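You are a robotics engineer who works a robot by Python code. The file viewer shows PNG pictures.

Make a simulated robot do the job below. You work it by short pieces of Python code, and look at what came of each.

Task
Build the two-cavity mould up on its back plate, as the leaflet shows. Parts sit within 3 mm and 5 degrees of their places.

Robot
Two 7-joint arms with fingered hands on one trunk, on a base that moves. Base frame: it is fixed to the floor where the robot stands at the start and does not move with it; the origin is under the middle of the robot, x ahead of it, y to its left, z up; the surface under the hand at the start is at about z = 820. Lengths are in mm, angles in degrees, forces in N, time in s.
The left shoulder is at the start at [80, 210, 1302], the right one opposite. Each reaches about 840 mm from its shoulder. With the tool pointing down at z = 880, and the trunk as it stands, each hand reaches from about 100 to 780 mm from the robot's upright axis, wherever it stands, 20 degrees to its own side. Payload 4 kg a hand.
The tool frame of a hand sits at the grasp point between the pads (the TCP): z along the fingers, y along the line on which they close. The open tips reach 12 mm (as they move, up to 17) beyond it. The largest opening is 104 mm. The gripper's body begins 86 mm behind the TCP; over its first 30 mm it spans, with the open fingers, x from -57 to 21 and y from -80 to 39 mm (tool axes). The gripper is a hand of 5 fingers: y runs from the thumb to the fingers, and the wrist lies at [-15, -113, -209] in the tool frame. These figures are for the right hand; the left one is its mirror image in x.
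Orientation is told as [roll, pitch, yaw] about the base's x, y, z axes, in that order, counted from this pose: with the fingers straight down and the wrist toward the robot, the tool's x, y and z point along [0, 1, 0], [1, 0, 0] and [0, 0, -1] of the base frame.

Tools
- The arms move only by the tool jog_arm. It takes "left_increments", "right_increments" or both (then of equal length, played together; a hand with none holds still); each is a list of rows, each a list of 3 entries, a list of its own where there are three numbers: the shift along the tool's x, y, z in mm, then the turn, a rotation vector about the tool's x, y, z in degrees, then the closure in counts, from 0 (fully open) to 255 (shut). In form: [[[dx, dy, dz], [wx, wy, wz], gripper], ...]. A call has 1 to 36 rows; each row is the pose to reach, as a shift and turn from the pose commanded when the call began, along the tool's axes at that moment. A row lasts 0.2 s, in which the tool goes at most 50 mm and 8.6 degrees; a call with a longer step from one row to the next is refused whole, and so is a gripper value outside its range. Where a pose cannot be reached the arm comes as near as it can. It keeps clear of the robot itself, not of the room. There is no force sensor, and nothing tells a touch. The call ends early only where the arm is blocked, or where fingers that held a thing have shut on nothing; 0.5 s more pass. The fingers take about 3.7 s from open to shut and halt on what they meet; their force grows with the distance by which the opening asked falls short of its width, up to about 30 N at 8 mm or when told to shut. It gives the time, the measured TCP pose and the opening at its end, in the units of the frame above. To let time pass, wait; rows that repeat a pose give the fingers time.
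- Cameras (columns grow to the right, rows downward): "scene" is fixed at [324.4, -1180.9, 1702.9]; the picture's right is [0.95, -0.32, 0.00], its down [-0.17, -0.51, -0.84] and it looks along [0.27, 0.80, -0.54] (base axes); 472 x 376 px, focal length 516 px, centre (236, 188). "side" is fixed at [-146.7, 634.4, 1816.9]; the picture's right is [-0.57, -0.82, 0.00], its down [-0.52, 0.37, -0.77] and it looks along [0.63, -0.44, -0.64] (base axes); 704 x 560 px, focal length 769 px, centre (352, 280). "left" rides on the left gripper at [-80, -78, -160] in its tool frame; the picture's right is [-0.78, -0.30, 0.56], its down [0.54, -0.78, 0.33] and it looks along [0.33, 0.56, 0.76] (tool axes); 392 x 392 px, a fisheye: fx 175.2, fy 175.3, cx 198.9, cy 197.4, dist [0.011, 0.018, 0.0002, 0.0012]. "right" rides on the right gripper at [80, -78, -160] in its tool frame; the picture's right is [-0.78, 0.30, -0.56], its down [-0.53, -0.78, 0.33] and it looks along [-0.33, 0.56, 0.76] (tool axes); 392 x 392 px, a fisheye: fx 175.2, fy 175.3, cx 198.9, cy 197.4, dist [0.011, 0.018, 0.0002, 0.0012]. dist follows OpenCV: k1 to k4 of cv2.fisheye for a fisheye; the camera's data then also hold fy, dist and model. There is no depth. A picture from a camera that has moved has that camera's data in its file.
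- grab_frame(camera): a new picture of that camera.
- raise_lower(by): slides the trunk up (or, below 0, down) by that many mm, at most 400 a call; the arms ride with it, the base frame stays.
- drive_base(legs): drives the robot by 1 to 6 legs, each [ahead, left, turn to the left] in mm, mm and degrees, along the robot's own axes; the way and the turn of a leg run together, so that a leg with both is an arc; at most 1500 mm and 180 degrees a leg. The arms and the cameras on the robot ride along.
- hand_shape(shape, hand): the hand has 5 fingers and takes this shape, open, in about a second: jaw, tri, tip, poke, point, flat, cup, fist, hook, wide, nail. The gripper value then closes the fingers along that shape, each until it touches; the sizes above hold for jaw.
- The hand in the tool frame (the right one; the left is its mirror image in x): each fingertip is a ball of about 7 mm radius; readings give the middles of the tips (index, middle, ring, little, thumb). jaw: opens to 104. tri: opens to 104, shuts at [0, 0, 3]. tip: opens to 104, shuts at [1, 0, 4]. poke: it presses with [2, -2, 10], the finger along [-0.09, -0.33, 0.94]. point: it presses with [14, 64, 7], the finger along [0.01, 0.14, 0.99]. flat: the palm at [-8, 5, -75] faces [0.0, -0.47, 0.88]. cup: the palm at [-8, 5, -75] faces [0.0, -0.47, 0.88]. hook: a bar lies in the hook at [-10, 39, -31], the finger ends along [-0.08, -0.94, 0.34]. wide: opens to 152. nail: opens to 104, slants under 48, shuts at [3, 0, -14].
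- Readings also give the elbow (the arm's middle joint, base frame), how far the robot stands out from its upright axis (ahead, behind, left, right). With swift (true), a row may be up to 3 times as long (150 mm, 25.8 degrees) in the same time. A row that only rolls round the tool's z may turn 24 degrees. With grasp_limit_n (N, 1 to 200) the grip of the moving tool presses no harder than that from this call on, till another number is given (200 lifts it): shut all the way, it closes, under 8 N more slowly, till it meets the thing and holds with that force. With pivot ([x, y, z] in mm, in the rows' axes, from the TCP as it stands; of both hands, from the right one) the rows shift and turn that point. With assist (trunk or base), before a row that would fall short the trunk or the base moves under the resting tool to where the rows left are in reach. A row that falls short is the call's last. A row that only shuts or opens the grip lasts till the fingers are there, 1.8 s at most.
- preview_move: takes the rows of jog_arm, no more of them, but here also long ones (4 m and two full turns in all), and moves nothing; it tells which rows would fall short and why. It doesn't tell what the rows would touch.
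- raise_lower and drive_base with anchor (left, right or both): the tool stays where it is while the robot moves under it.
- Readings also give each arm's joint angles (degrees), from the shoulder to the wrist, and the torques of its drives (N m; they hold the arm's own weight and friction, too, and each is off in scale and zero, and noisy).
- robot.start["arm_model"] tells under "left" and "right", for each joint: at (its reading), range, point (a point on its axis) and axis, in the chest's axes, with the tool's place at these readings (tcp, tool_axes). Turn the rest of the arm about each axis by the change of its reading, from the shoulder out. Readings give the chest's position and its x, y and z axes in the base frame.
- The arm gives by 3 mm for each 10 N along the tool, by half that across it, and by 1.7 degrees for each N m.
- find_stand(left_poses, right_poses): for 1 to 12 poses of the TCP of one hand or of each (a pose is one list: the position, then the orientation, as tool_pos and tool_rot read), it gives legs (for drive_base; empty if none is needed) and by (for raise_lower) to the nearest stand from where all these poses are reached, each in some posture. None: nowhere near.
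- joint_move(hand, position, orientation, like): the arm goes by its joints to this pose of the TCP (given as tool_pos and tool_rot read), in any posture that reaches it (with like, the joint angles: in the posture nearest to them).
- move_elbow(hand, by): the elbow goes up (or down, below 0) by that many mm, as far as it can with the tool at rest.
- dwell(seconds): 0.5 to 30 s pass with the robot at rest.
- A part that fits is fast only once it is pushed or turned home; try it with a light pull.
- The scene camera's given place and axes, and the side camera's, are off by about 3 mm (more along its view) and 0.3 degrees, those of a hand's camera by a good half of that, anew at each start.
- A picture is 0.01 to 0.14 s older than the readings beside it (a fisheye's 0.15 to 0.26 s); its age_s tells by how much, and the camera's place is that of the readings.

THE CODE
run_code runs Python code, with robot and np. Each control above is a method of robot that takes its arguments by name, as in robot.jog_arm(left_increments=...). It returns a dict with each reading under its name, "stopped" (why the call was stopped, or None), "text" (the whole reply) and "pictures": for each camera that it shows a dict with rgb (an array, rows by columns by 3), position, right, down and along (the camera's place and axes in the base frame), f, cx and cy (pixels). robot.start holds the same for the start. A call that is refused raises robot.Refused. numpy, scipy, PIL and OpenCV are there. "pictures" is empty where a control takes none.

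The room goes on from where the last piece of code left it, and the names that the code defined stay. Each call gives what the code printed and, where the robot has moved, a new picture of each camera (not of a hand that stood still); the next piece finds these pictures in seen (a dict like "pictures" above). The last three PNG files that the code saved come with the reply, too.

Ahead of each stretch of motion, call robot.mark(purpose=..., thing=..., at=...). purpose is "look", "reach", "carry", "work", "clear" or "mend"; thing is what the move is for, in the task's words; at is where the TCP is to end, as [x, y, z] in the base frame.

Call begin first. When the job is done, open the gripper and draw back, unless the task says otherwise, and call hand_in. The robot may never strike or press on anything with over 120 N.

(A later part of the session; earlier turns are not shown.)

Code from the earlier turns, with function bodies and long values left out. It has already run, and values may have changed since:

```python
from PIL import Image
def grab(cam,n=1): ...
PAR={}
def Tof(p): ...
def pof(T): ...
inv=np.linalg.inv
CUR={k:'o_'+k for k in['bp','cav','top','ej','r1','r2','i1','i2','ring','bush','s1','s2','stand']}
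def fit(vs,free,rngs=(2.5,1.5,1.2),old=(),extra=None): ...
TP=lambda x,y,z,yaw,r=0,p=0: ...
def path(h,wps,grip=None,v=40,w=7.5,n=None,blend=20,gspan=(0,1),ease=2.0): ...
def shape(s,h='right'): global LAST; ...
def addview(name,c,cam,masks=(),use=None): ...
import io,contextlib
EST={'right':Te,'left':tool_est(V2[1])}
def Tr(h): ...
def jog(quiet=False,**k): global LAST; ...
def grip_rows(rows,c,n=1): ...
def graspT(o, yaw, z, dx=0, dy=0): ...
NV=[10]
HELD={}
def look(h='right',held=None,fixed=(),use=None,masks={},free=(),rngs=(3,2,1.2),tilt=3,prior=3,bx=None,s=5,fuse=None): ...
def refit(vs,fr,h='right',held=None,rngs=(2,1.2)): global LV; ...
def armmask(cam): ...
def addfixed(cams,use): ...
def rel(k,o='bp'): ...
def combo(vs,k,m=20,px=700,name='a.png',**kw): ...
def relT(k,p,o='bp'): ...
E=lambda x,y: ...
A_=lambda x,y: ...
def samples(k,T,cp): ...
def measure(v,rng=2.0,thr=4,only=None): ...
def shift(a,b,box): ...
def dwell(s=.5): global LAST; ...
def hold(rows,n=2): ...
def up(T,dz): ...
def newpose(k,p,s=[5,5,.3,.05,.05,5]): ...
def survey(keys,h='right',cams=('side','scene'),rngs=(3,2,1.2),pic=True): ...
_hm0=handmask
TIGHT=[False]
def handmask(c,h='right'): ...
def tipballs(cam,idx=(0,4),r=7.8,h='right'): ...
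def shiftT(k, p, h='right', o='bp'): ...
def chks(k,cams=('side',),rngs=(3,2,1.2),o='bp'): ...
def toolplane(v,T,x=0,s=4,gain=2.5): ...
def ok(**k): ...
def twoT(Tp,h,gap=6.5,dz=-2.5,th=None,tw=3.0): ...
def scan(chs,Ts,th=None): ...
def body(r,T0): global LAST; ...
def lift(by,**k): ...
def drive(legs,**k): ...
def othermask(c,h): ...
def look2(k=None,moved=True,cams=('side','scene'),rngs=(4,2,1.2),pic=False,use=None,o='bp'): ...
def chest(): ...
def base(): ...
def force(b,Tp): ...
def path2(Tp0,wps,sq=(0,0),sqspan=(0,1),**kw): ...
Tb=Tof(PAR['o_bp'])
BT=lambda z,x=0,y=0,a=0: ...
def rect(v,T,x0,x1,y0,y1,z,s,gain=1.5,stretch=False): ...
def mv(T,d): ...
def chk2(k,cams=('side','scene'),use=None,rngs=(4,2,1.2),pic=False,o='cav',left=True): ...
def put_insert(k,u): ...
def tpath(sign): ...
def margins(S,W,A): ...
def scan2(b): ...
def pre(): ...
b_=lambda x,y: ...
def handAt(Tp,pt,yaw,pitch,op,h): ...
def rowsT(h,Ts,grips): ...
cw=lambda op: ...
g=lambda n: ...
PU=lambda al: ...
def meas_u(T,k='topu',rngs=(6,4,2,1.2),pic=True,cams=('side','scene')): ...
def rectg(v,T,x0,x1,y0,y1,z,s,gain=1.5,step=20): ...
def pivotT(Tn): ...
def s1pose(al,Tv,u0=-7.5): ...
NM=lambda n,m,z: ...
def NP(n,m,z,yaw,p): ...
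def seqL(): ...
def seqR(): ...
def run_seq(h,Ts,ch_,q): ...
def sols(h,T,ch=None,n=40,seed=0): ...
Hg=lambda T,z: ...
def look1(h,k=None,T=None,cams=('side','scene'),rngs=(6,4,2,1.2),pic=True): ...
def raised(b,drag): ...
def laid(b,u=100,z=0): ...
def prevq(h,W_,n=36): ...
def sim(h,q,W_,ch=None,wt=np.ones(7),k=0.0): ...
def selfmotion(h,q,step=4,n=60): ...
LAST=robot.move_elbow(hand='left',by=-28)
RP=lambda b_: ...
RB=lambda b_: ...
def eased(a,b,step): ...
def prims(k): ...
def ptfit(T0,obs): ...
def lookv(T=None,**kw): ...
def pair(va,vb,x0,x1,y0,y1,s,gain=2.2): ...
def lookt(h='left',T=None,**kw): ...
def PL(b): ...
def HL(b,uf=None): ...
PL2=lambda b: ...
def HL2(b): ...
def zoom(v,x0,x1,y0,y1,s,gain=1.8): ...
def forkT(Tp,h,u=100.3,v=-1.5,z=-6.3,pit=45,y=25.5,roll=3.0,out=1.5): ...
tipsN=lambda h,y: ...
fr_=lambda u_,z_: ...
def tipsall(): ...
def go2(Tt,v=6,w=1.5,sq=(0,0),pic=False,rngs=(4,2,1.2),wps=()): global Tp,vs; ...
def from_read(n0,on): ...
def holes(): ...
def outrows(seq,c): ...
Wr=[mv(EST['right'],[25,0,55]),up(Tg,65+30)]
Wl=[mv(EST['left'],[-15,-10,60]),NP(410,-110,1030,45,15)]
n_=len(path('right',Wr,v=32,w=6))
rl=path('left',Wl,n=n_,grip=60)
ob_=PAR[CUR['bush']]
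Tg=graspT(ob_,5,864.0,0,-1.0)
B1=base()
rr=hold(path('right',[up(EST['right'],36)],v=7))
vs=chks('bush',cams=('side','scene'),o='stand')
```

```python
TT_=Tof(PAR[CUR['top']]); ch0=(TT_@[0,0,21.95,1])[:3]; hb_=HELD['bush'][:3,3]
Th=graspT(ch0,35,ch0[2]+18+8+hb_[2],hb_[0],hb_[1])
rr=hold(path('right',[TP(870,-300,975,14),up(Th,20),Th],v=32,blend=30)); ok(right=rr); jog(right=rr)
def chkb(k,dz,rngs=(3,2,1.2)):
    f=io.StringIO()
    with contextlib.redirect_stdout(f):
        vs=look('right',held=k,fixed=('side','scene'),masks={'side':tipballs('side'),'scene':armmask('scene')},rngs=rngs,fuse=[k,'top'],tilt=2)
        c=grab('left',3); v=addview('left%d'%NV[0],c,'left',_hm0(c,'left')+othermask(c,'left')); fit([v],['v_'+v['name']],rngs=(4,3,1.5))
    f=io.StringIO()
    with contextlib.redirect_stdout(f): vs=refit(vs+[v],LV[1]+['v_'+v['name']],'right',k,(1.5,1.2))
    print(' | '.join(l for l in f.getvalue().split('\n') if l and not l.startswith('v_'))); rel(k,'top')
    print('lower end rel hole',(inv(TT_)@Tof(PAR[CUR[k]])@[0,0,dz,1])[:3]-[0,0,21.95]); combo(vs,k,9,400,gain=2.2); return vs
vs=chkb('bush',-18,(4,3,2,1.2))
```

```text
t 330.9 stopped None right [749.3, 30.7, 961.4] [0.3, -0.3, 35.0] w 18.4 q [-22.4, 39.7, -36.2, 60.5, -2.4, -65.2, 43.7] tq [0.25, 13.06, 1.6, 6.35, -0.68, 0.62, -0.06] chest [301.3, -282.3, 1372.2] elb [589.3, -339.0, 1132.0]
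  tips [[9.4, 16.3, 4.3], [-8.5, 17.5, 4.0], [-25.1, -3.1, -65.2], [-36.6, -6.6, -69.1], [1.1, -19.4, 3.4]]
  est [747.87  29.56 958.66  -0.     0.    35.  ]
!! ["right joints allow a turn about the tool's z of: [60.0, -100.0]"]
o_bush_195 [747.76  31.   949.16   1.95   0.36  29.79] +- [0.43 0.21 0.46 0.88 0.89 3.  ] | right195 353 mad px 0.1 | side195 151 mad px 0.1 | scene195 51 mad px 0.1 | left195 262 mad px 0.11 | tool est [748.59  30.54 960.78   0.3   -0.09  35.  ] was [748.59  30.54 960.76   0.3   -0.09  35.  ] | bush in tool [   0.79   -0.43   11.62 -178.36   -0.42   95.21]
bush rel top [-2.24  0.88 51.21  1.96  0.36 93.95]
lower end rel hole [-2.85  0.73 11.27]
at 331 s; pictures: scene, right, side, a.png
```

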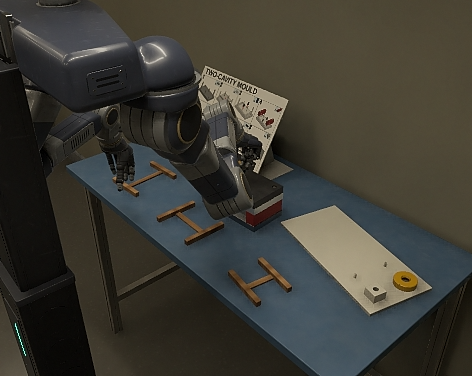

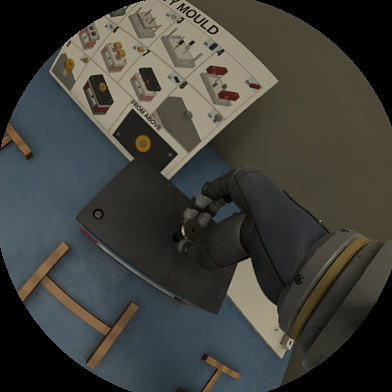

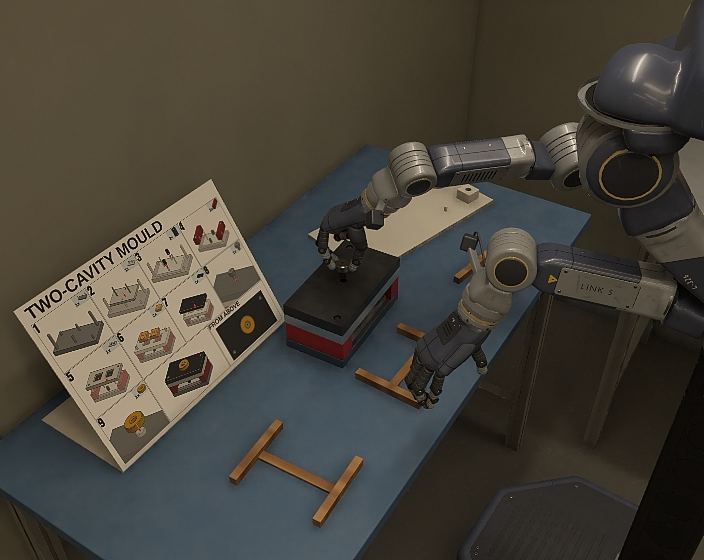

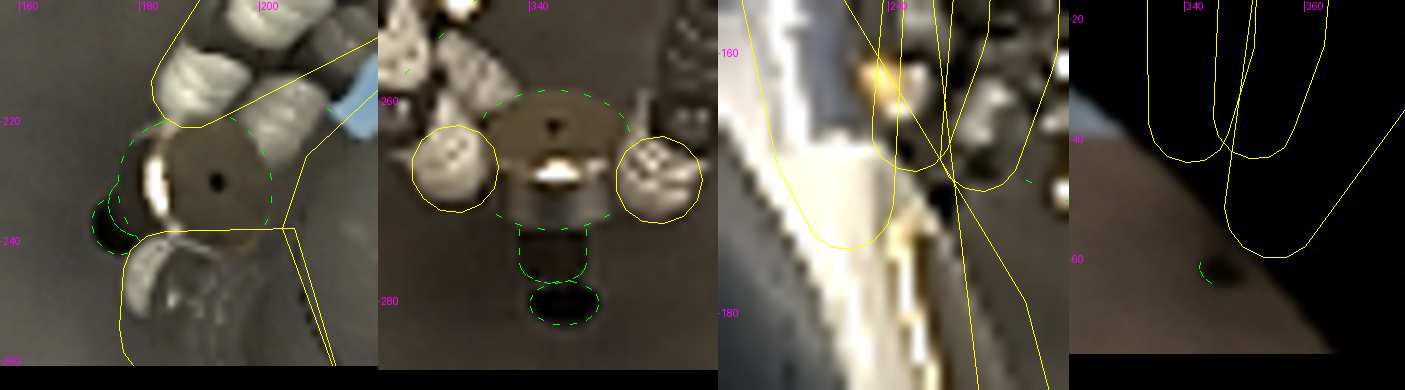

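```python
HB=inv(TP(0,0,0,35))@Tof([0,0,0,0,0,30]); HB[:3,3]=[.1,-.35,12.2]; HELD['bush']=HB.copy()
rr=hold(path('right',[shiftT('bush',[0,0,21.95+18+2.5],o='top')],v=4)); jog(right=rr)
vs=chkb('bush',-18,(2,1.2))
```

```text
t 332.4 stopped None right [748.8, 27.5, 952.6] [0.4, -0.2, 34.9] w 18.4 q [-22.4, 39.0, -36.3, 59.7, -2.9, -63.9, 44.0] tq [-0.11, 13.11, 1.63, 6.22, -0.62, 0.7, 0.0] chest [301.3, -282.3, 1372.2] elb [585.3, -340.0, 1127.5]
  tips [[9.4, 16.3, 4.3], [-8.5, 17.5, 4.0], [-25.1, -3.1, -65.2], [-36.6, -6.6, -69.1], [1.1, -19.4, 3.4]]
  est [748.31  28.65 952.6    0.3   -0.09  35.  ]
!! ["right joints allow a turn about the tool's z of: [60.0, -90.0]"]
o_bush_196 [747.68  28.37 938.96   3.72   1.36  30.02] +- [0.36 0.24 0.44 0.84 0.88 2.99] | right196 351 mad px 0.1 | side196 150 mad px 0.1 | scene196 50 mad px 0.1 | left196 261 mad px 0.11 | tool est [747.81  28.52 952.16   0.28  -0.06  34.99] was [747.8   28.51 952.13   0.28  -0.07  34.99] | bush in tool [  -0.11   -0.2    13.2  -176.57   -1.39   94.97]
bush rel top [ 0.09 -0.33 41.01  3.73  1.36 94.18]
lower end rel hole [-1.05 -0.84  1.11]
at 332 s; pictures: scene, right, side, a.png
```

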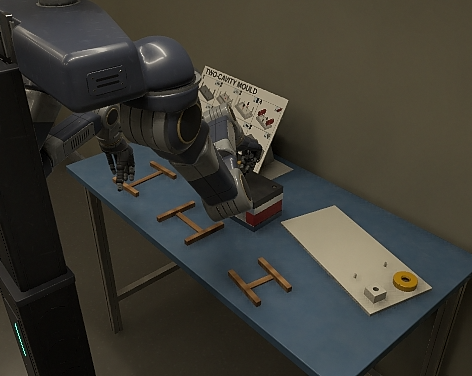

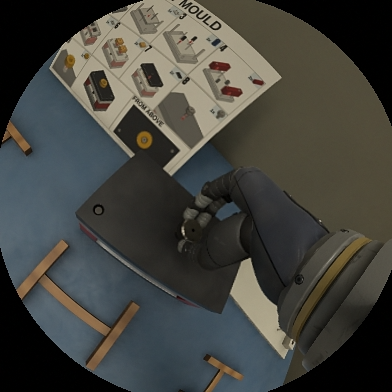

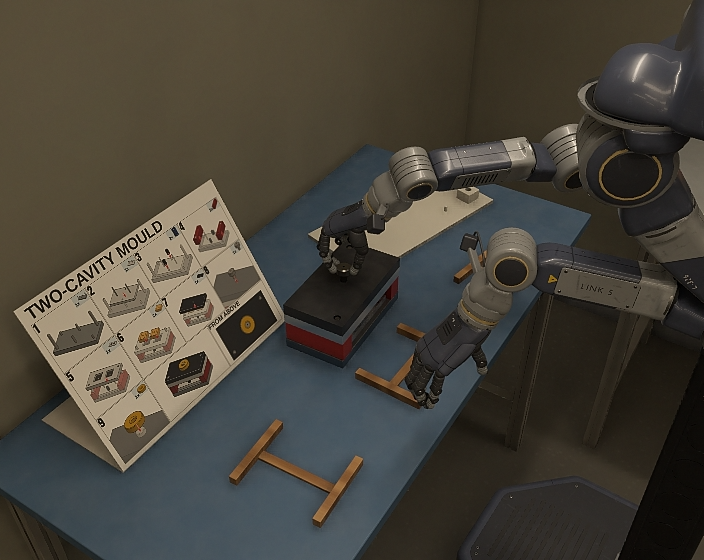

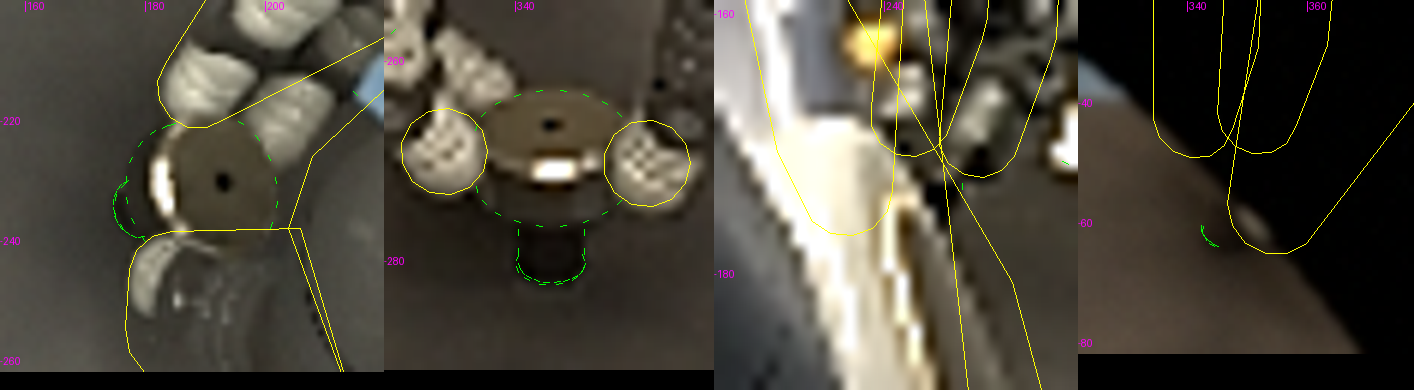

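```python
HELD['bush']=HB.copy(); B1=base()
rr=hold(path('right',[shiftT('bush',[0.2,0,21.95+18+1.5],o='top'),shiftT('bush',[0.2,0,21.95+12],o='top')],v=2.5,blend=1)); jog(right=rr); force(B1,Tb)
vs=chkb('bush',-18,(2,1.2))
```

```text
t 334.1 stopped None right [749.4, 28.2, 944.8] [0.4, -0.1, 34.9] w 18.4 q [-22.5, 38.8, -36.3, 58.4, -3.1, -62.6, 44.3] tq [-0.25, 13.35, 1.43, 6.33, -0.59, 0.72, 0.0] chest [301.4, -282.4, 1372.2] elb [584.1, -342.2, 1127.7]
  tips [[9.4, 16.3, 4.3], [-8.5, 17.5, 4.0], [-25.1, -3.1, -65.2], [-36.6, -6.6, -69.1], [1.1, -19.4, 3.4]]
  est [748.4   28.47 944.1    0.28  -0.06  34.99]
!! ["right joints allow a turn about the tool's z of: [60.0, -90.0]"]
left force on hand, plate axes [-0.   0.1 -0. ]
right force on hand, plate axes [ 0.1  0.3 -0.3]
o_bush_197 [748.66  28.39 932.16   1.18   0.35  30.  ] +- [0.53 0.33 0.59 1.42 1.55 3.  ] | right197 336 mad px 0.1 | side197 136 mad px 0.1 | scene197 49 mad px 0.1 | left197 261 mad px 0.11 | tool est [749.29  28.32 944.26   0.25  -0.07  34.98] was [749.29  28.33 944.27   0.25  -0.07  34.98] | bush in tool [   0.36   -0.49   12.1  -179.08   -0.39   94.99]
bush rel top [ 0.5   0.56 34.21  1.19  0.35 94.15]
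lower end rel hole [ 0.13  0.42 -5.74]
at 334 s; pictures: scene, right, side, a.png
```

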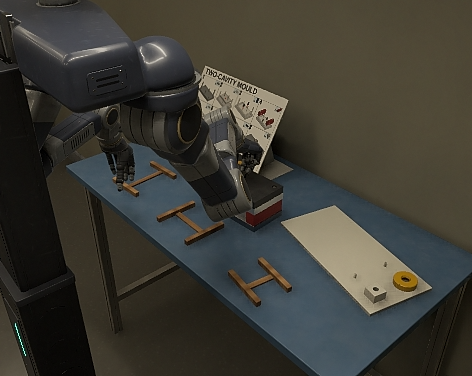

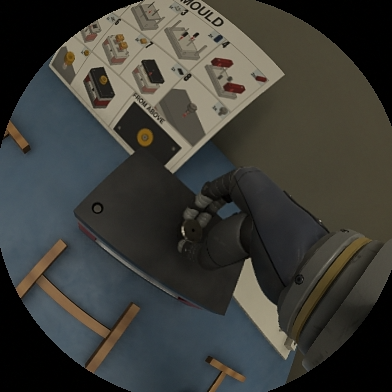

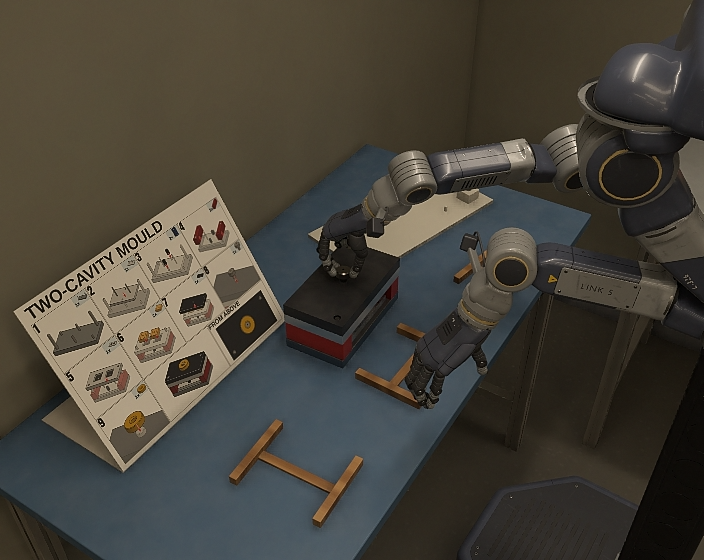

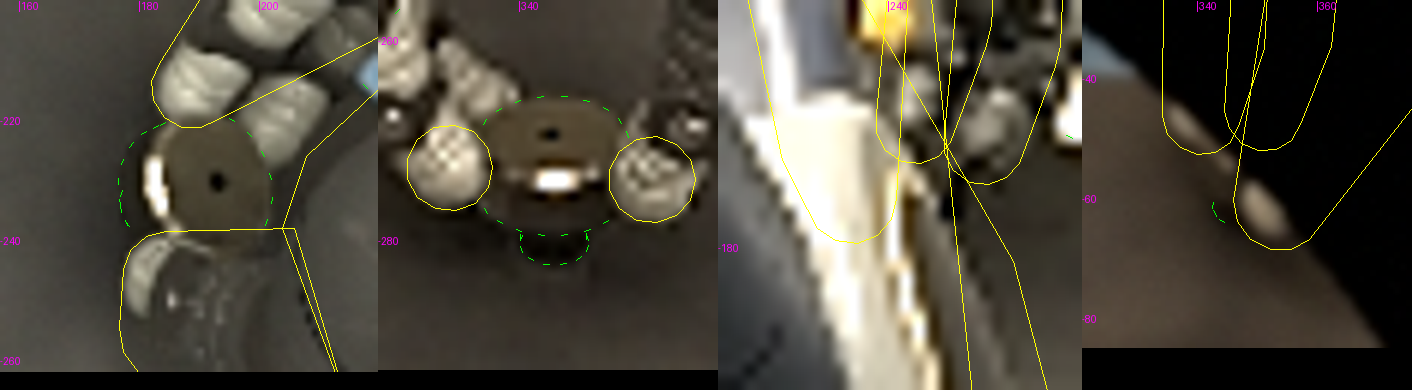

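```python
B1=base(); Ts_=up(EST['right'],-12.8); Ts_[0,3]-=.4
rr=hold(path('right',[Ts_],v=4),1); jog(right=rr); force(B1,Tb)
if abs(LAST['right_tool_pos'][2]-932.6)<2.2:
    robot.mark(purpose='clear',thing='sprue bush',at=up(Ts_,40)[:3,3].round().tolist())
    jog(right=grip_rows([],150,1),quiet=True)
    newpose('bush',[*ch0,0,0,0])
    or_=PAR[CUR['ring']]; Tg=graspT(or_,-5,841,0,-.5)
    robot.mark(purpose='reach',thing='locating ring',at=Tg[:3,3].round().tolist())
    rr=hold(path('right',[up(EST['right'],42),TP(860,-160,965,18),up(Tg,60),up(Tg,26)],grip=45,v=32,blend=25,gspan=(.1,.7))); ok(right=rr); jog(right=rr,grasp_limit_n=200)
    TIGHT[0]=False; vs=survey(['ring']); combo(vs,'ring',10,520,gain=1.5); print((inv(EST['right'])@np.r_[PAR[CUR['ring']][:3],1]))
    nm_=newpose('bush',[*ch0,0,0,0],[.5,.5,3,1,1,1]); vv_=[addview('%sb%d'%(c_,NV[0]),grab(c_,3),c_,armmask(c_),['bush','top']) for c_ in ('side','scene')]; fit(vv_,[nm_]); rel('bush','top'); combo(vv_,'bush',12,500,name='b.png',gain=2.2)
```

```text
t 335.6 stopped None right [749.5, 29.4, 933.9] [0.4, -0.3, 34.9] w 18.6 q [-22.9, 38.6, -36.3, 56.5, -3.4, -60.6, 44.9] tq [-0.11, 12.19, 1.47, 4.65, -0.44, 0.55, -0.11] chest [299.7, -281.5, 1373.1] elb [581.8, -341.2, 1127.9]
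  tips [[9.4, 16.3, 4.3], [-9.1, 16.0, 3.3], [-25.1, -3.1, -65.2], [-36.6, -6.6, -69.1], [1.1, -19.4, 3.4]]
  est [748.89  28.32 931.46   0.25  -0.07  34.98]
!! ["right joints allow a turn about the tool's z of: [60.0, -90.0]"]
left force on hand, plate axes [ 0.2 -0.3  0.6]
right force on hand, plate axes [ 0.6 -2.3  4.3]
!! ["right joints allow a turn about the tool's z of: [60.0, -90.0]"]
t 342.3 stopped None right [1015.1, -421.7, 868.7] [0.1, -0.3, -4.9] w 86.4 q [26.6, 35.0, -20.4, 45.4, 0.0, -42.9, 19.5] tq [-0.25, 12.65, 0.8, 6.48, -0.23, 0.79, -0.04] chest [301.3, -282.7, 1373.9] elb [602.7, -474.9, 1113.1]
  tips [[8.2, 50.2, 4.5], [-9.0, 50.1, 4.7], [-24.4, -7.5, -55.1], [-37.1, -7.9, -62.1], [-0.8, -50.0, 2.6]]
  est [1015.62 -421.55  867.     -0.     -0.     -5.  ]
!! ["right joints allow a turn about the tool's z of: [60.0, -60.0]"]
ring [1015.46 -421.61  827.51   -0.01   -0.     -0.  ] moved [ 0.34 -0.1   0.  ] n 89 mad 0.1
tool [1015.24 -421.83  867.58    0.07   -0.19   -4.76]
[ 0.19  0.07 40.07  1.  ]
o_bush_201 [748.17  28.87 920.33   0.04  -0.12   0.  ] +- [0.42 0.32 0.47 0.92 0.9  1.  ]
sideb201 141 mad px 0.1
sceneb201 35 mad px 0.1
bush rel top [-0.15  0.32 22.38  0.04 -0.11 64.16]
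at 342 s; pictures: scene, right, side, a.png, b.png
```

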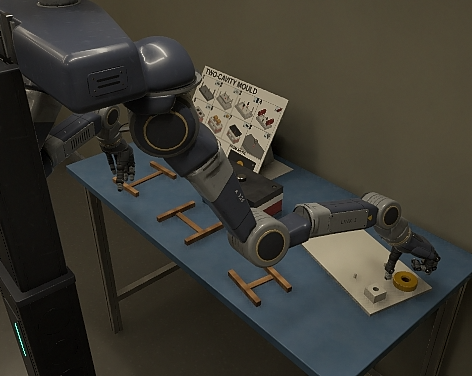

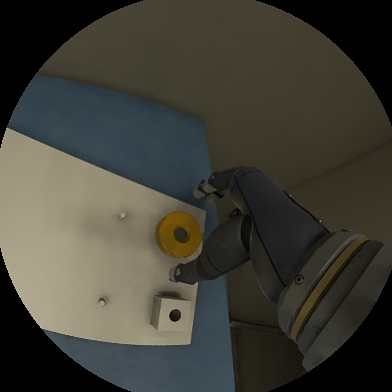

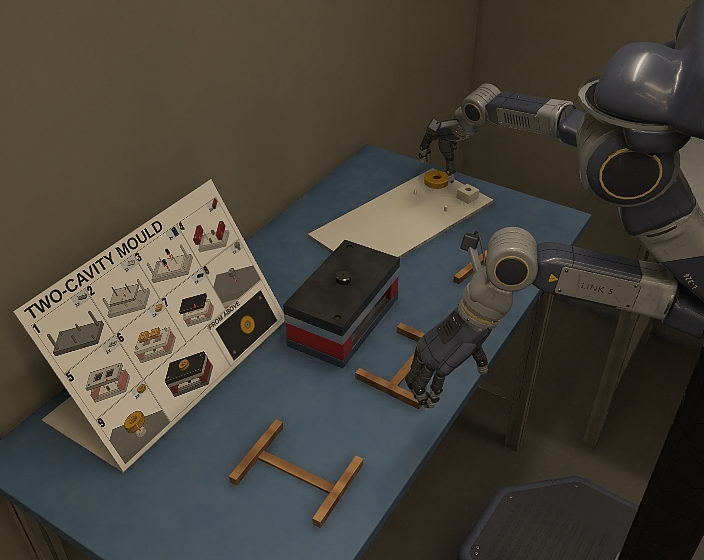

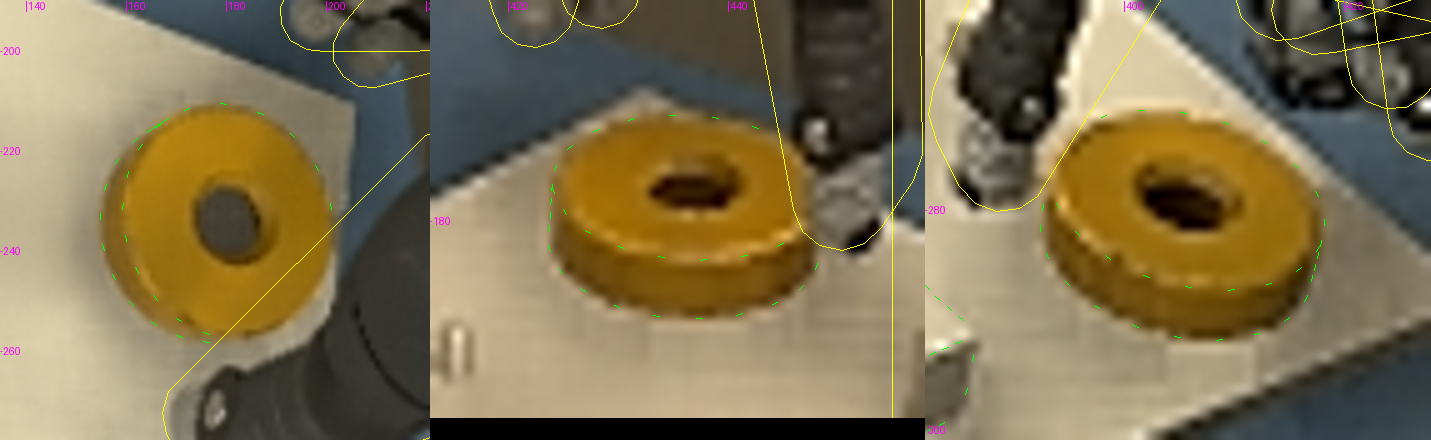

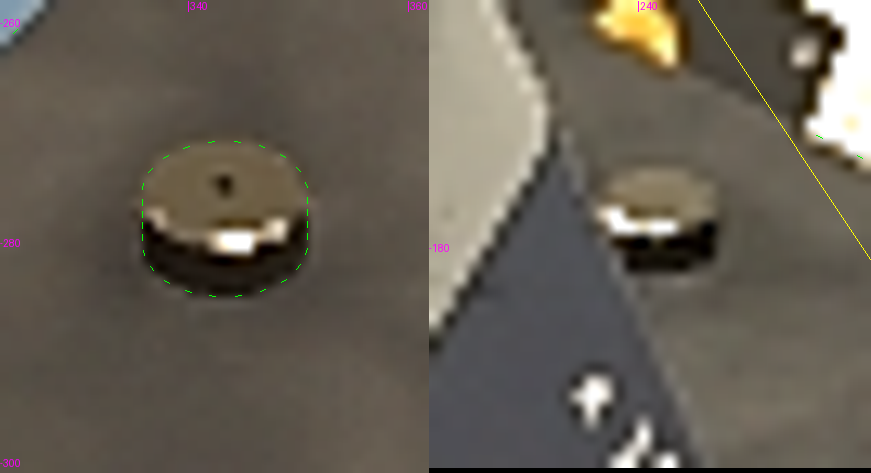

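```python
or_=PAR[CUR['ring']]; Tg=graspT(or_,-5,841.0,0,-.5)
rr=grip_rows(hold(path('right',[Tg],grip=75,v=8),1),255,2); ok(right=rr); B1=base(); jog(right=rr,grasp_limit_n=12); force(B1,np.eye(4))
HELD['ring']=inv(EST['right'])@Tof(or_); TIGHT[0]=True
if 48<LAST['right_grip_width']<61:
    robot.mark(purpose='carry',thing='locating ring',at=(BT(115))[:3,3].round().tolist())
    rr=hold(path('right',[up(EST['right'],40)],v=8)); jog(right=rr)
vs=chks('ring',cams=('side','scene'),o='stand')
```

```text
t 346.4 stopped None right [1015.2, -421.8, 841.7] [0.1, -0.3, -5.4] w 47.4 q [25.2, 36.5, -20.1, 37.9, -1.0, -37.3, 21.5] tq [-0.31, 12.82, 0.69, 6.4, -0.26, 0.85, 0.05] chest [301.4, -282.8, 1373.9] elb [610.9, -471.1, 1120.6]
  tips [[9.4, 28.8, 3.8], [-8.1, 27.7, 4.5], [-24.9, -7.6, -62.9], [-35.5, -9.0, -67.9], [-0.1, -35.6, 3.5]]
  est [1015.96 -421.65  841.     -0.     -0.     -5.  ]
!! ["right joints allow a turn about the tool's z of: [50.0, -50.0]"]
left force on hand, plate axes [ 0.3  0.4 -0.6]
right force on hand, plate axes [-0.8  0.1  0.5]
o_ring_202 [1014.2  -420.29  827.51    0.75   -0.58    0.  ] +- [0.27 0.21 0.22 0.47 0.56 3.  ]
right202 75 mad px 0.18
side202 31 mad px 0.19
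scene202 29 mad px 0.21
tool est [1016.61 -421.95  840.98    0.02   -0.11   -5.29] was [1015.96 -421.65  841.     -0.     -0.     -5.  ]
ring in tool [   1.42   -2.57   13.47 -179.26    0.47   84.71]
ring rel stand [94.6   1.39 -0.11  0.74 -0.57 -9.11]
at 346 s; pictures: scene, right, side, a.png
```

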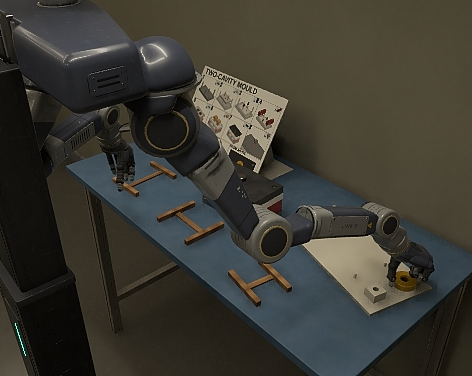

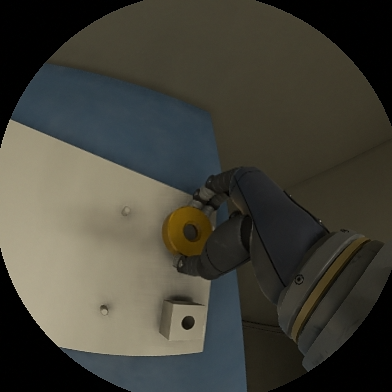

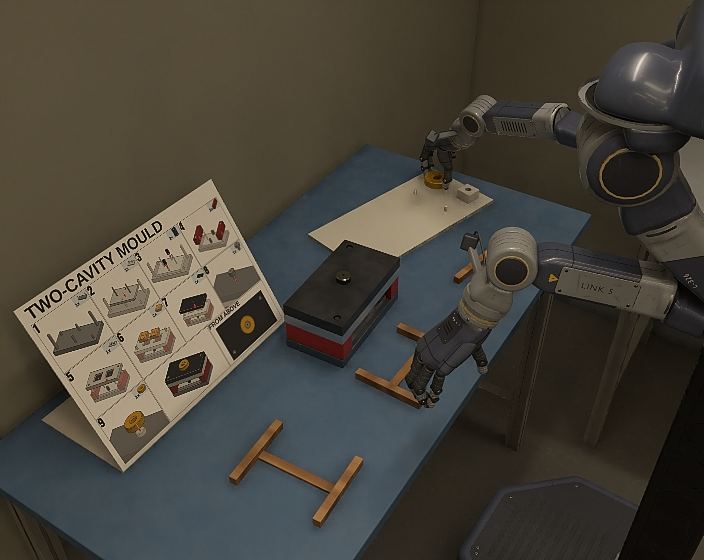

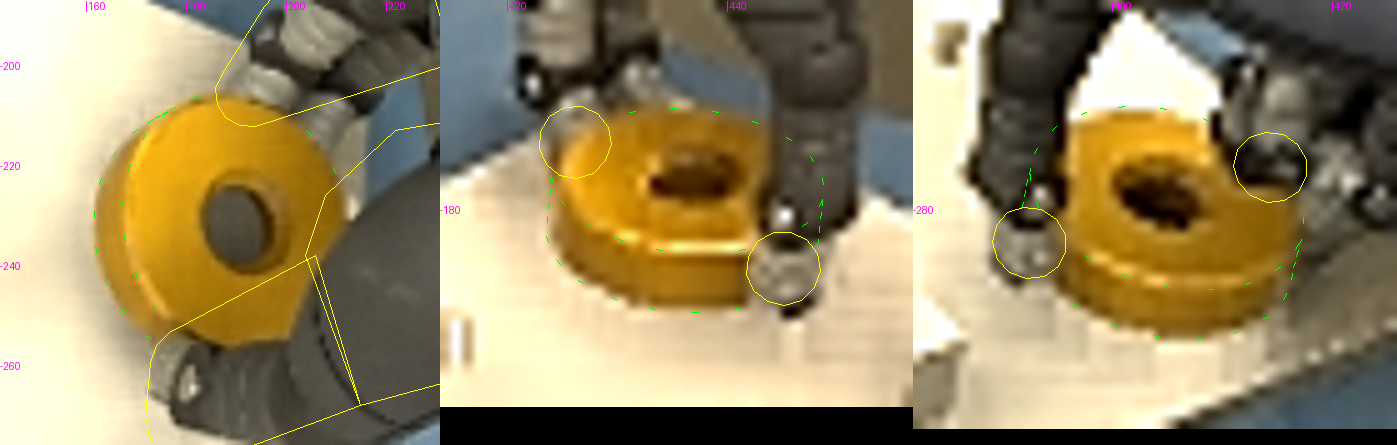

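```python
robot.mark(purpose='carry',thing='locating ring',at=(BT(115))[:3,3].round().tolist())
vsA=vs
rr=hold(path('right',[up(EST['right'],40)],v=7)); jog(right=rr)
vs=chks('ring',cams=('side','scene'),o='stand')
Image.fromarray(pair(vsA[0],vs[0],140,230,190,275,7,1.3)).save('/tmp/b.png')
```

```text
t 348.6 stopped None right [1015.7, -422.9, 881.5] [0.1, -0.3, -5.4] w 47.2 q [26.6, 35.0, -19.7, 48.0, -0.3, -45.7, 19.4] tq [-0.67, 13.92, 0.73, 6.41, -0.26, 0.97, 0.01] chest [301.4, -282.8, 1373.9] elb [602.8, -476.3, 1116.7]
  tips [[9.4, 28.8, 3.8], [-8.1, 27.7, 4.5], [-24.4, -5.4, -64.5], [-36.7, -4.8, -71.4], [-0.1, -35.6, 3.5]]
  est [1016.61 -421.95  880.98    0.02   -0.11   -5.29]
!! ["right joints allow a turn about the tool's z of: [60.0, -60.0]"]
o_ring_203 [1013.57 -420.75  868.78    1.02   -0.45    0.01] +- [0.27 0.21 0.22 0.48 0.61 3.  ]
right203 74 mad px 0.12
side203 28 mad px 0.17
scene203 32 mad px 0.32
tool est [1016.32 -422.44  882.45    0.01   -0.14   -5.32] was [1016.61 -421.95  880.98    0.02   -0.11   -5.29]
ring in tool [   1.43   -2.93   13.67 -178.98    0.3    84.67]
ring rel stand [93.91  1.05 41.16  1.01 -0.43 -9.1 ]
at 349 s; pictures: scene, right, side, a.png, b.png
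```

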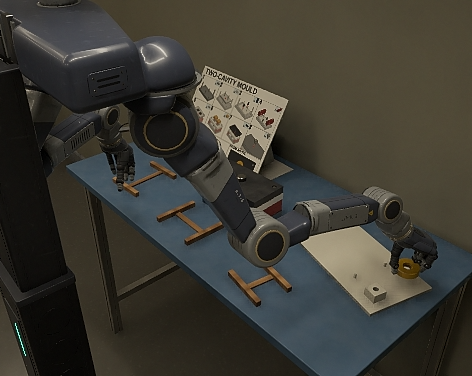

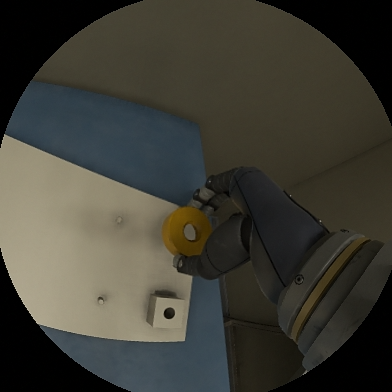

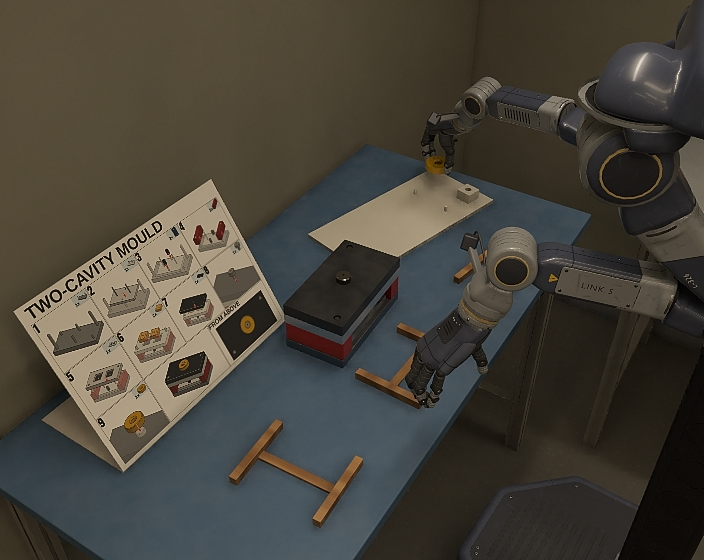

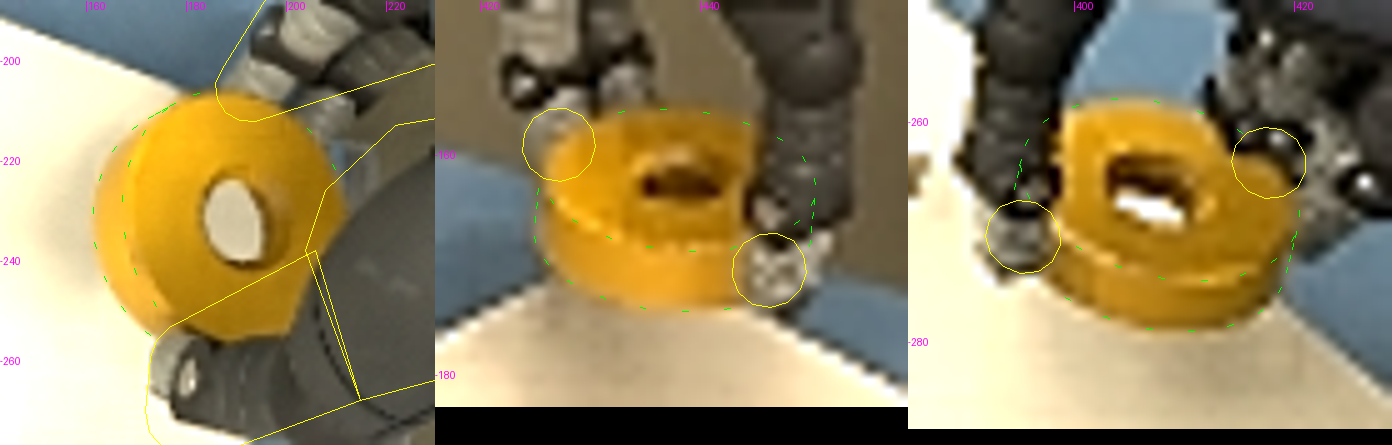

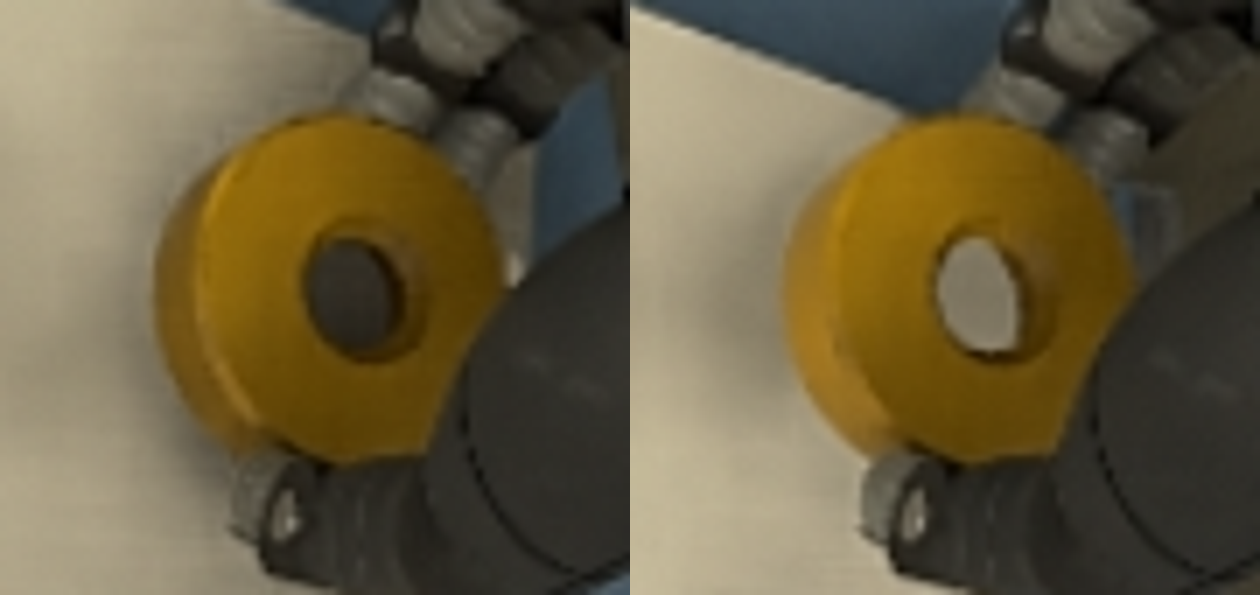

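```python
hb_=HELD['ring'][:3,3].copy(); HR=HELD['ring'].copy(); vsA=vs
Th=graspT(ch0,35,ch0[2]+10.8+8+hb_[2],hb_[0],hb_[1])
rr=hold(path('right',[TP(930,-290,968,8),up(Th,20),Th],v=32,blend=30)); ok(right=rr); jog(right=rr)
vs=chkb('ring',0,(4,3,2,1.2))
Image.fromarray(pair(vsA[0],vs[0],140,230,190,275,7,1.3)).save('/tmp/b.png')
```

```text
t 353.8 stopped None right [750.5, 30.8, 951.6] [0.1, 0.4, 35.2] w 47.2 q [-22.1, 40.5, -37.6, 58.1, -1.2, -64.0, 44.2] tq [0.2, 13.29, 1.5, 6.48, -0.73, 0.61, -0.01] chest [301.5, -280.3, 1372.6] elb [593.4, -336.1, 1134.5]
  tips [[9.0, 27.6, 3.4], [-9.1, 26.7, 4.5], [-25.1, -4.3, -65.4], [-36.7, -4.8, -71.4], [1.4, -36.4, 3.0]]
  est [751.17  29.1  952.37   0.     0.    35.  ]
!! ["right joints allow a turn about the tool's z of: [60.0, -90.0]"]
o_ring_204 [747.45  30.52 937.68   0.96   0.58  40.36] +- [0.27 0.18 0.29 0.45 0.62 3.  ] | right204 341 mad px 0.1 | side204 135 mad px 0.1 | scene204 54 mad px 0.1 | left204 265 mad px 0.1 | tool est [750.83  31.23 951.18   0.04   0.59  35.07] was [750.82  31.21 951.2    0.04   0.6   35.07] | ring in tool [   1.35   -3.03   13.54 -179.13    0.     84.71]
ring rel top [ -1.95   0.39  39.73   0.97   0.58 104.52]
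lower end rel hole [-1.95  0.39 17.78]
at 354 s; pictures: scene, right, side, a.png, b.png
```

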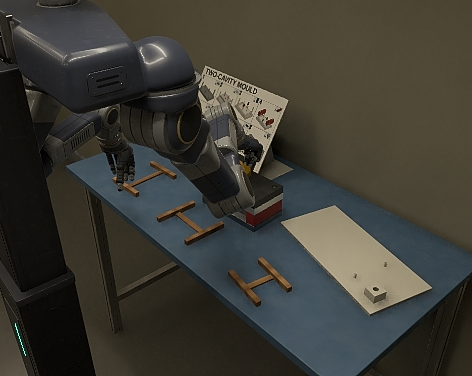

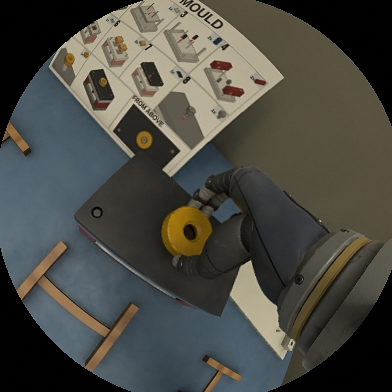

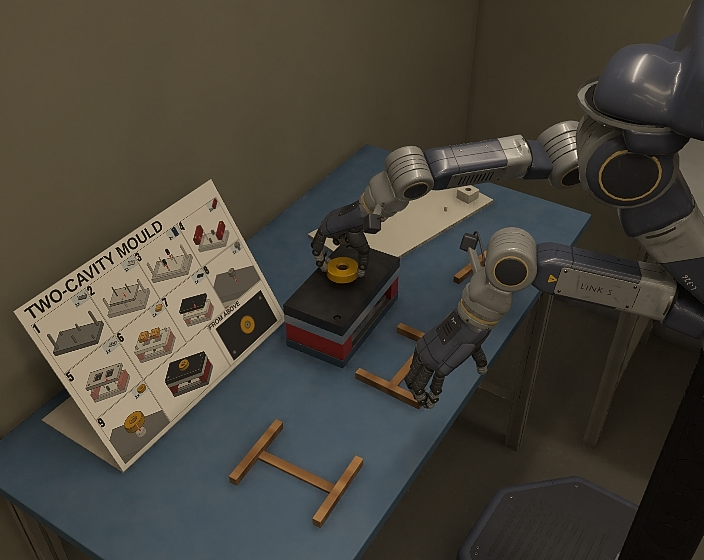

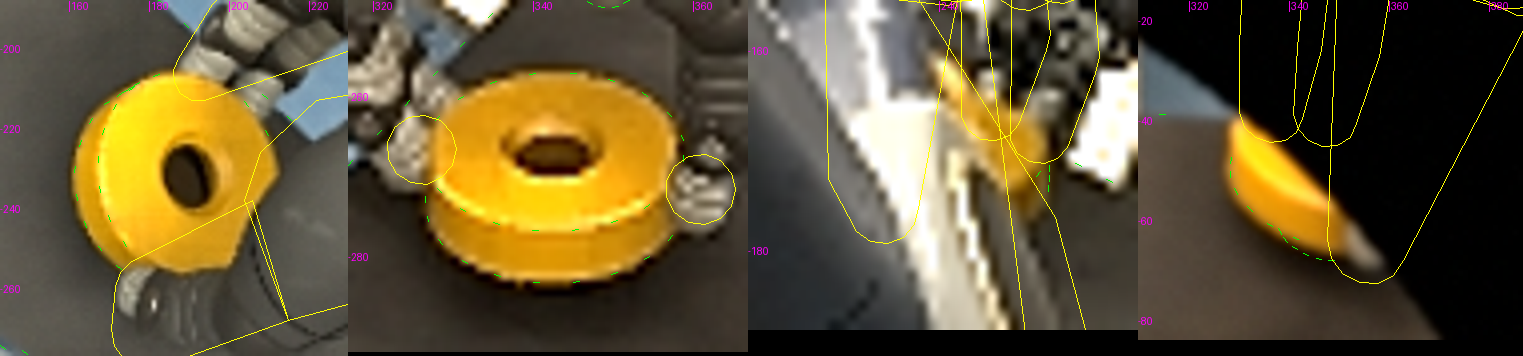

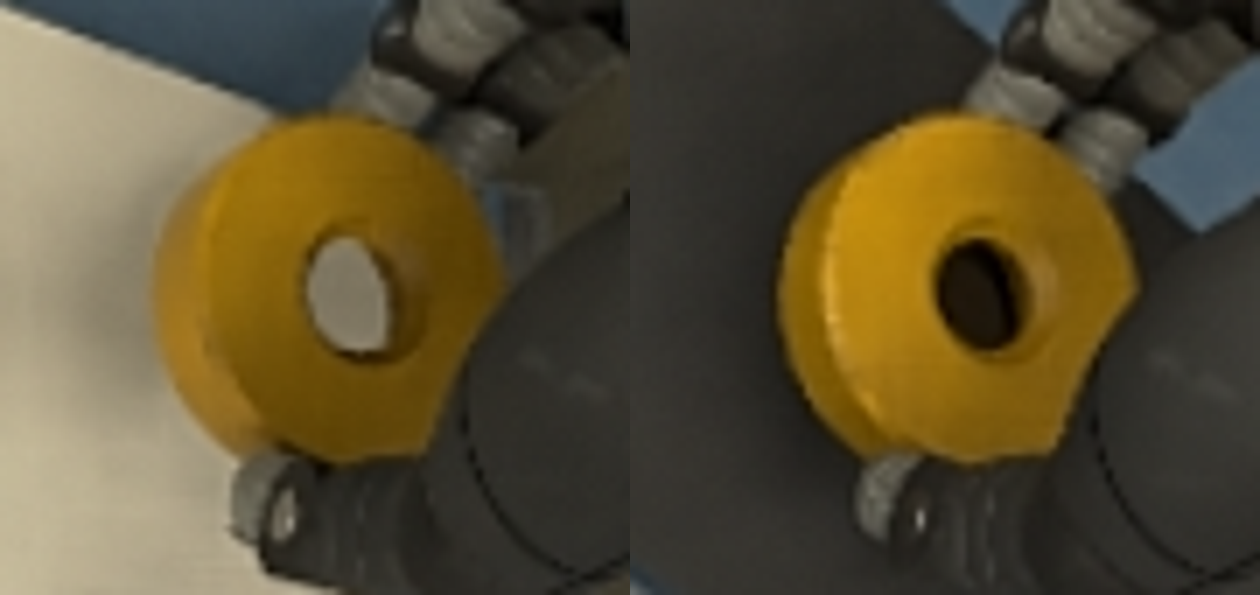

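```python
rr=hold(path('right',[shiftT('ring',[0,0.1,21.95+13],o='top')],v=3)); jog(right=rr,quiet=True)
vs=chkb('ring',0,(2,1.2)); e_=pof(inv(TT_)@Tof(PAR[CUR['ring']]))
B1=base(); rr=hold(path('right',[shiftT('ring',[0,0.1,21.95+11.7],o='top'),shiftT('ring',[0,0.1,21.95+6],o='top')],v=2.5,blend=1)); jog(right=rr); force(B1,Tb)
vs=chkb('ring',0,(3,2,1.2))
```

```text
!! ["right joints allow a turn about the tool's z of: [60.0, -90.0]"]
o_ring_205 [748.61  26.79 933.3    0.99   0.65  40.37] +- [0.27 0.18 0.3  0.45 0.61 3.  ] | right205 339 mad px 0.1 | side205 136 mad px 0.1 | scene205 53 mad px 0.1 | left205 265 mad px 0.1 | tool est [752.08  27.54 946.72   0.03   0.57  35.06] was [752.1   27.56 946.72   0.03   0.57  35.06] | ring in tool [   1.38   -3.13   13.45 -179.09   -0.08   84.7 ]
ring rel top [  1.91  -0.19  35.35   1.     0.65 104.52]
lower end rel hole [ 1.91 -0.19 13.4 ]
t 356.7 stopped None right [751.5, 29.3, 940.4] [0.1, 0.4, 35.1] w 47.0 q [-22.2, 39.9, -37.7, 56.7, -1.7, -62.1, 44.5] tq [-0.21, 13.49, 1.71, 6.22, -0.61, 0.65, -0.03] chest [301.5, -280.3, 1372.6] elb [590.5, -337.3, 1132.3]
  tips [[9.0, 27.6, 3.4], [-9.1, 26.7, 4.5], [-25.1, -4.3, -65.4], [-36.7, -4.8, -71.4], [0.1, -36.7, 3.0]]
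  est [751.51  29.38 939.32   0.03   0.57  35.06]
!! ["right joints allow a turn about the tool's z of: [60.0, -90.0]"]
left force on hand, plate axes [ 0.1 -0.2  0.4]
right force on hand, plate axes [-0.2 -0.  -0. ]
o_ring_206 [747.9   28.36 925.63   1.39   0.74  40.36] +- [0.28 0.19 0.3  0.45 0.59 3.  ] | right206 334 mad px 0.1 | side206 132 mad px 0.1 | scene206 52 mad px 0.1 | left206 269 mad px 0.1 | tool est [751.2   29.2  939.65   0.06   0.58  35.11] was [751.21  29.21 939.65   0.06   0.58  35.11] | ring in tool [   1.19   -3.04   14.05 -178.73   -0.17   84.75]
ring rel top [  0.19  -0.15  27.68   1.4    0.75 104.52]
lower end rel hole [ 0.19 -0.15  5.73]
at 357 s; pictures: scene, right, side, a.png
```

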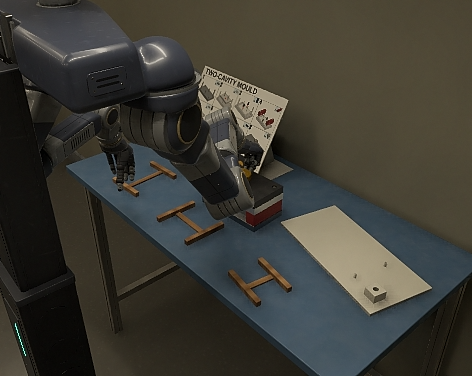

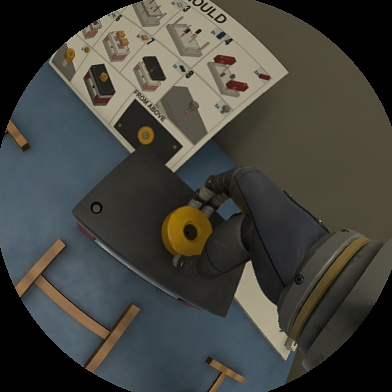

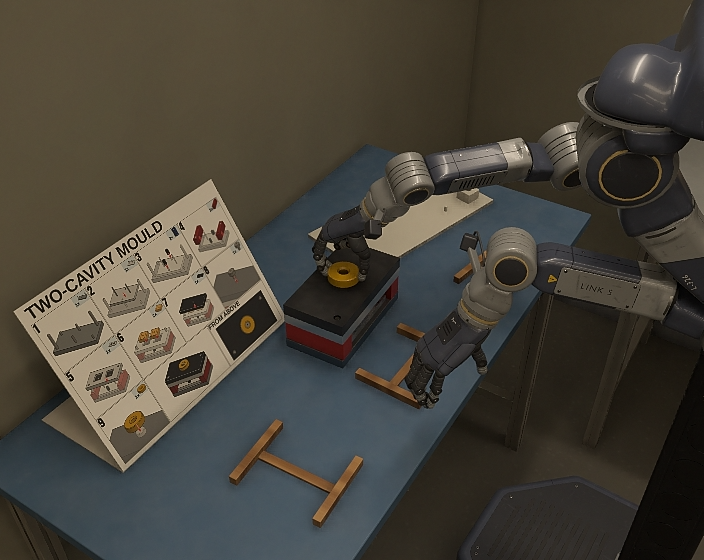

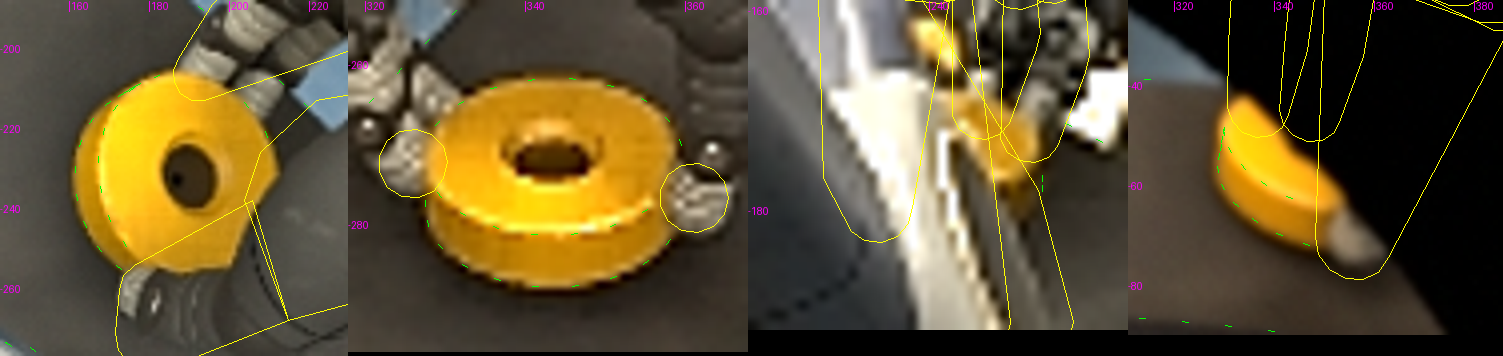

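```python
B1=base(); rr=hold(path('right',[up(EST['right'],-7.5)],v=3)); jog(right=rr); force(B1,Tb)
vs=chkb('ring',0,(3,2,1.2)); e_=pof(inv(TT_)@Tof(PAR[CUR['ring']]))
if e_[2]<23.3:
    Tq=NP(430,-590,985,0,0)
    robot.mark(purpose='clear',thing='locating ring',at=Tq[:3,3].round().tolist())
    jog(right=grip_rows([],70,1),quiet=True)
    rr=hold(path('right',[up(EST['right'],55),Tq],grip=0,v=32,blend=25)); ok(right=rr); jog(right=rr,grasp_limit_n=200)
```

```text
t 358.2 stopped None right [751.0, 31.0, 933.2] [0.1, 0.3, 35.1] w 47.1 q [-22.5, 39.8, -37.7, 55.4, -2.0, -60.9, 45.0] tq [0.01, 12.63, 1.56, 5.53, -0.58, 0.45, -0.01] chest [301.1, -280.4, 1372.7] elb [585.2, -337.0, 1129.6]
  tips [[9.0, 27.6, 3.4], [-9.1, 26.7, 4.5], [-25.1, -4.3, -65.4], [-36.7, -4.8, -71.4], [0.0, -37.2, 3.7]]
  est [751.2   29.2  932.15   0.06   0.58  35.11]
!! ["right joints allow a turn about the tool's z of: [60.0, -90.0]"]
left force on hand, plate axes [-0.   0.1  0. ]
right force on hand, plate axes [-0.3 -0.4  1.5]
o_ring_207 [747.58  28.98 918.96   0.38   0.5   40.38] +- [0.35 0.21 0.36 0.49 0.66 3.  ] | right207 326 mad px 0.1 | side207 128 mad px 0.1 | scene207 52 mad px 0.1 | left207 265 mad px 0.1 | tool est [750.98  30.07 932.99   0.02   0.46  35.1 ] was [751.    30.06 933.01   0.03   0.47  35.1 ] | ring in tool [   1.06   -3.31   14.05 -179.68   -0.04   84.72]
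ring rel top [ -0.51  -0.17  21.01   0.39   0.5  104.53]
lower end rel hole [-0.51 -0.17 -0.94]
!! ["right joints allow a turn about the tool's z of: [60.0, -90.0]"]
t 364.7 stopped None right [623.6, -376.7, 981.6] [0.0, -0.3, 22.7] w 96.5 q [5.0, -43.6, 1.5, 133.8, 7.3, -53.3, -10.5] tq [0.12, -3.16, -0.25, 6.67, -0.02, 0.87, 0.03] chest [300.0, -283.4, 1373.3] elb [232.4, -508.4, 1169.1]
  tips [[9.0, 54.2, 4.6], [-8.6, 59.4, 4.4], [-25.2, -6.4, -56.0], [-36.5, -9.3, -62.5], [0.0, -59.3, 2.3]]
  est [ 625.04 -377.27  985.     -0.      0.     22.8 ]
!! ["right joints allow a turn about the tool's z of: [20.0, -140.0]"]
at 365 s; pictures: scene, right, side, a.png
```

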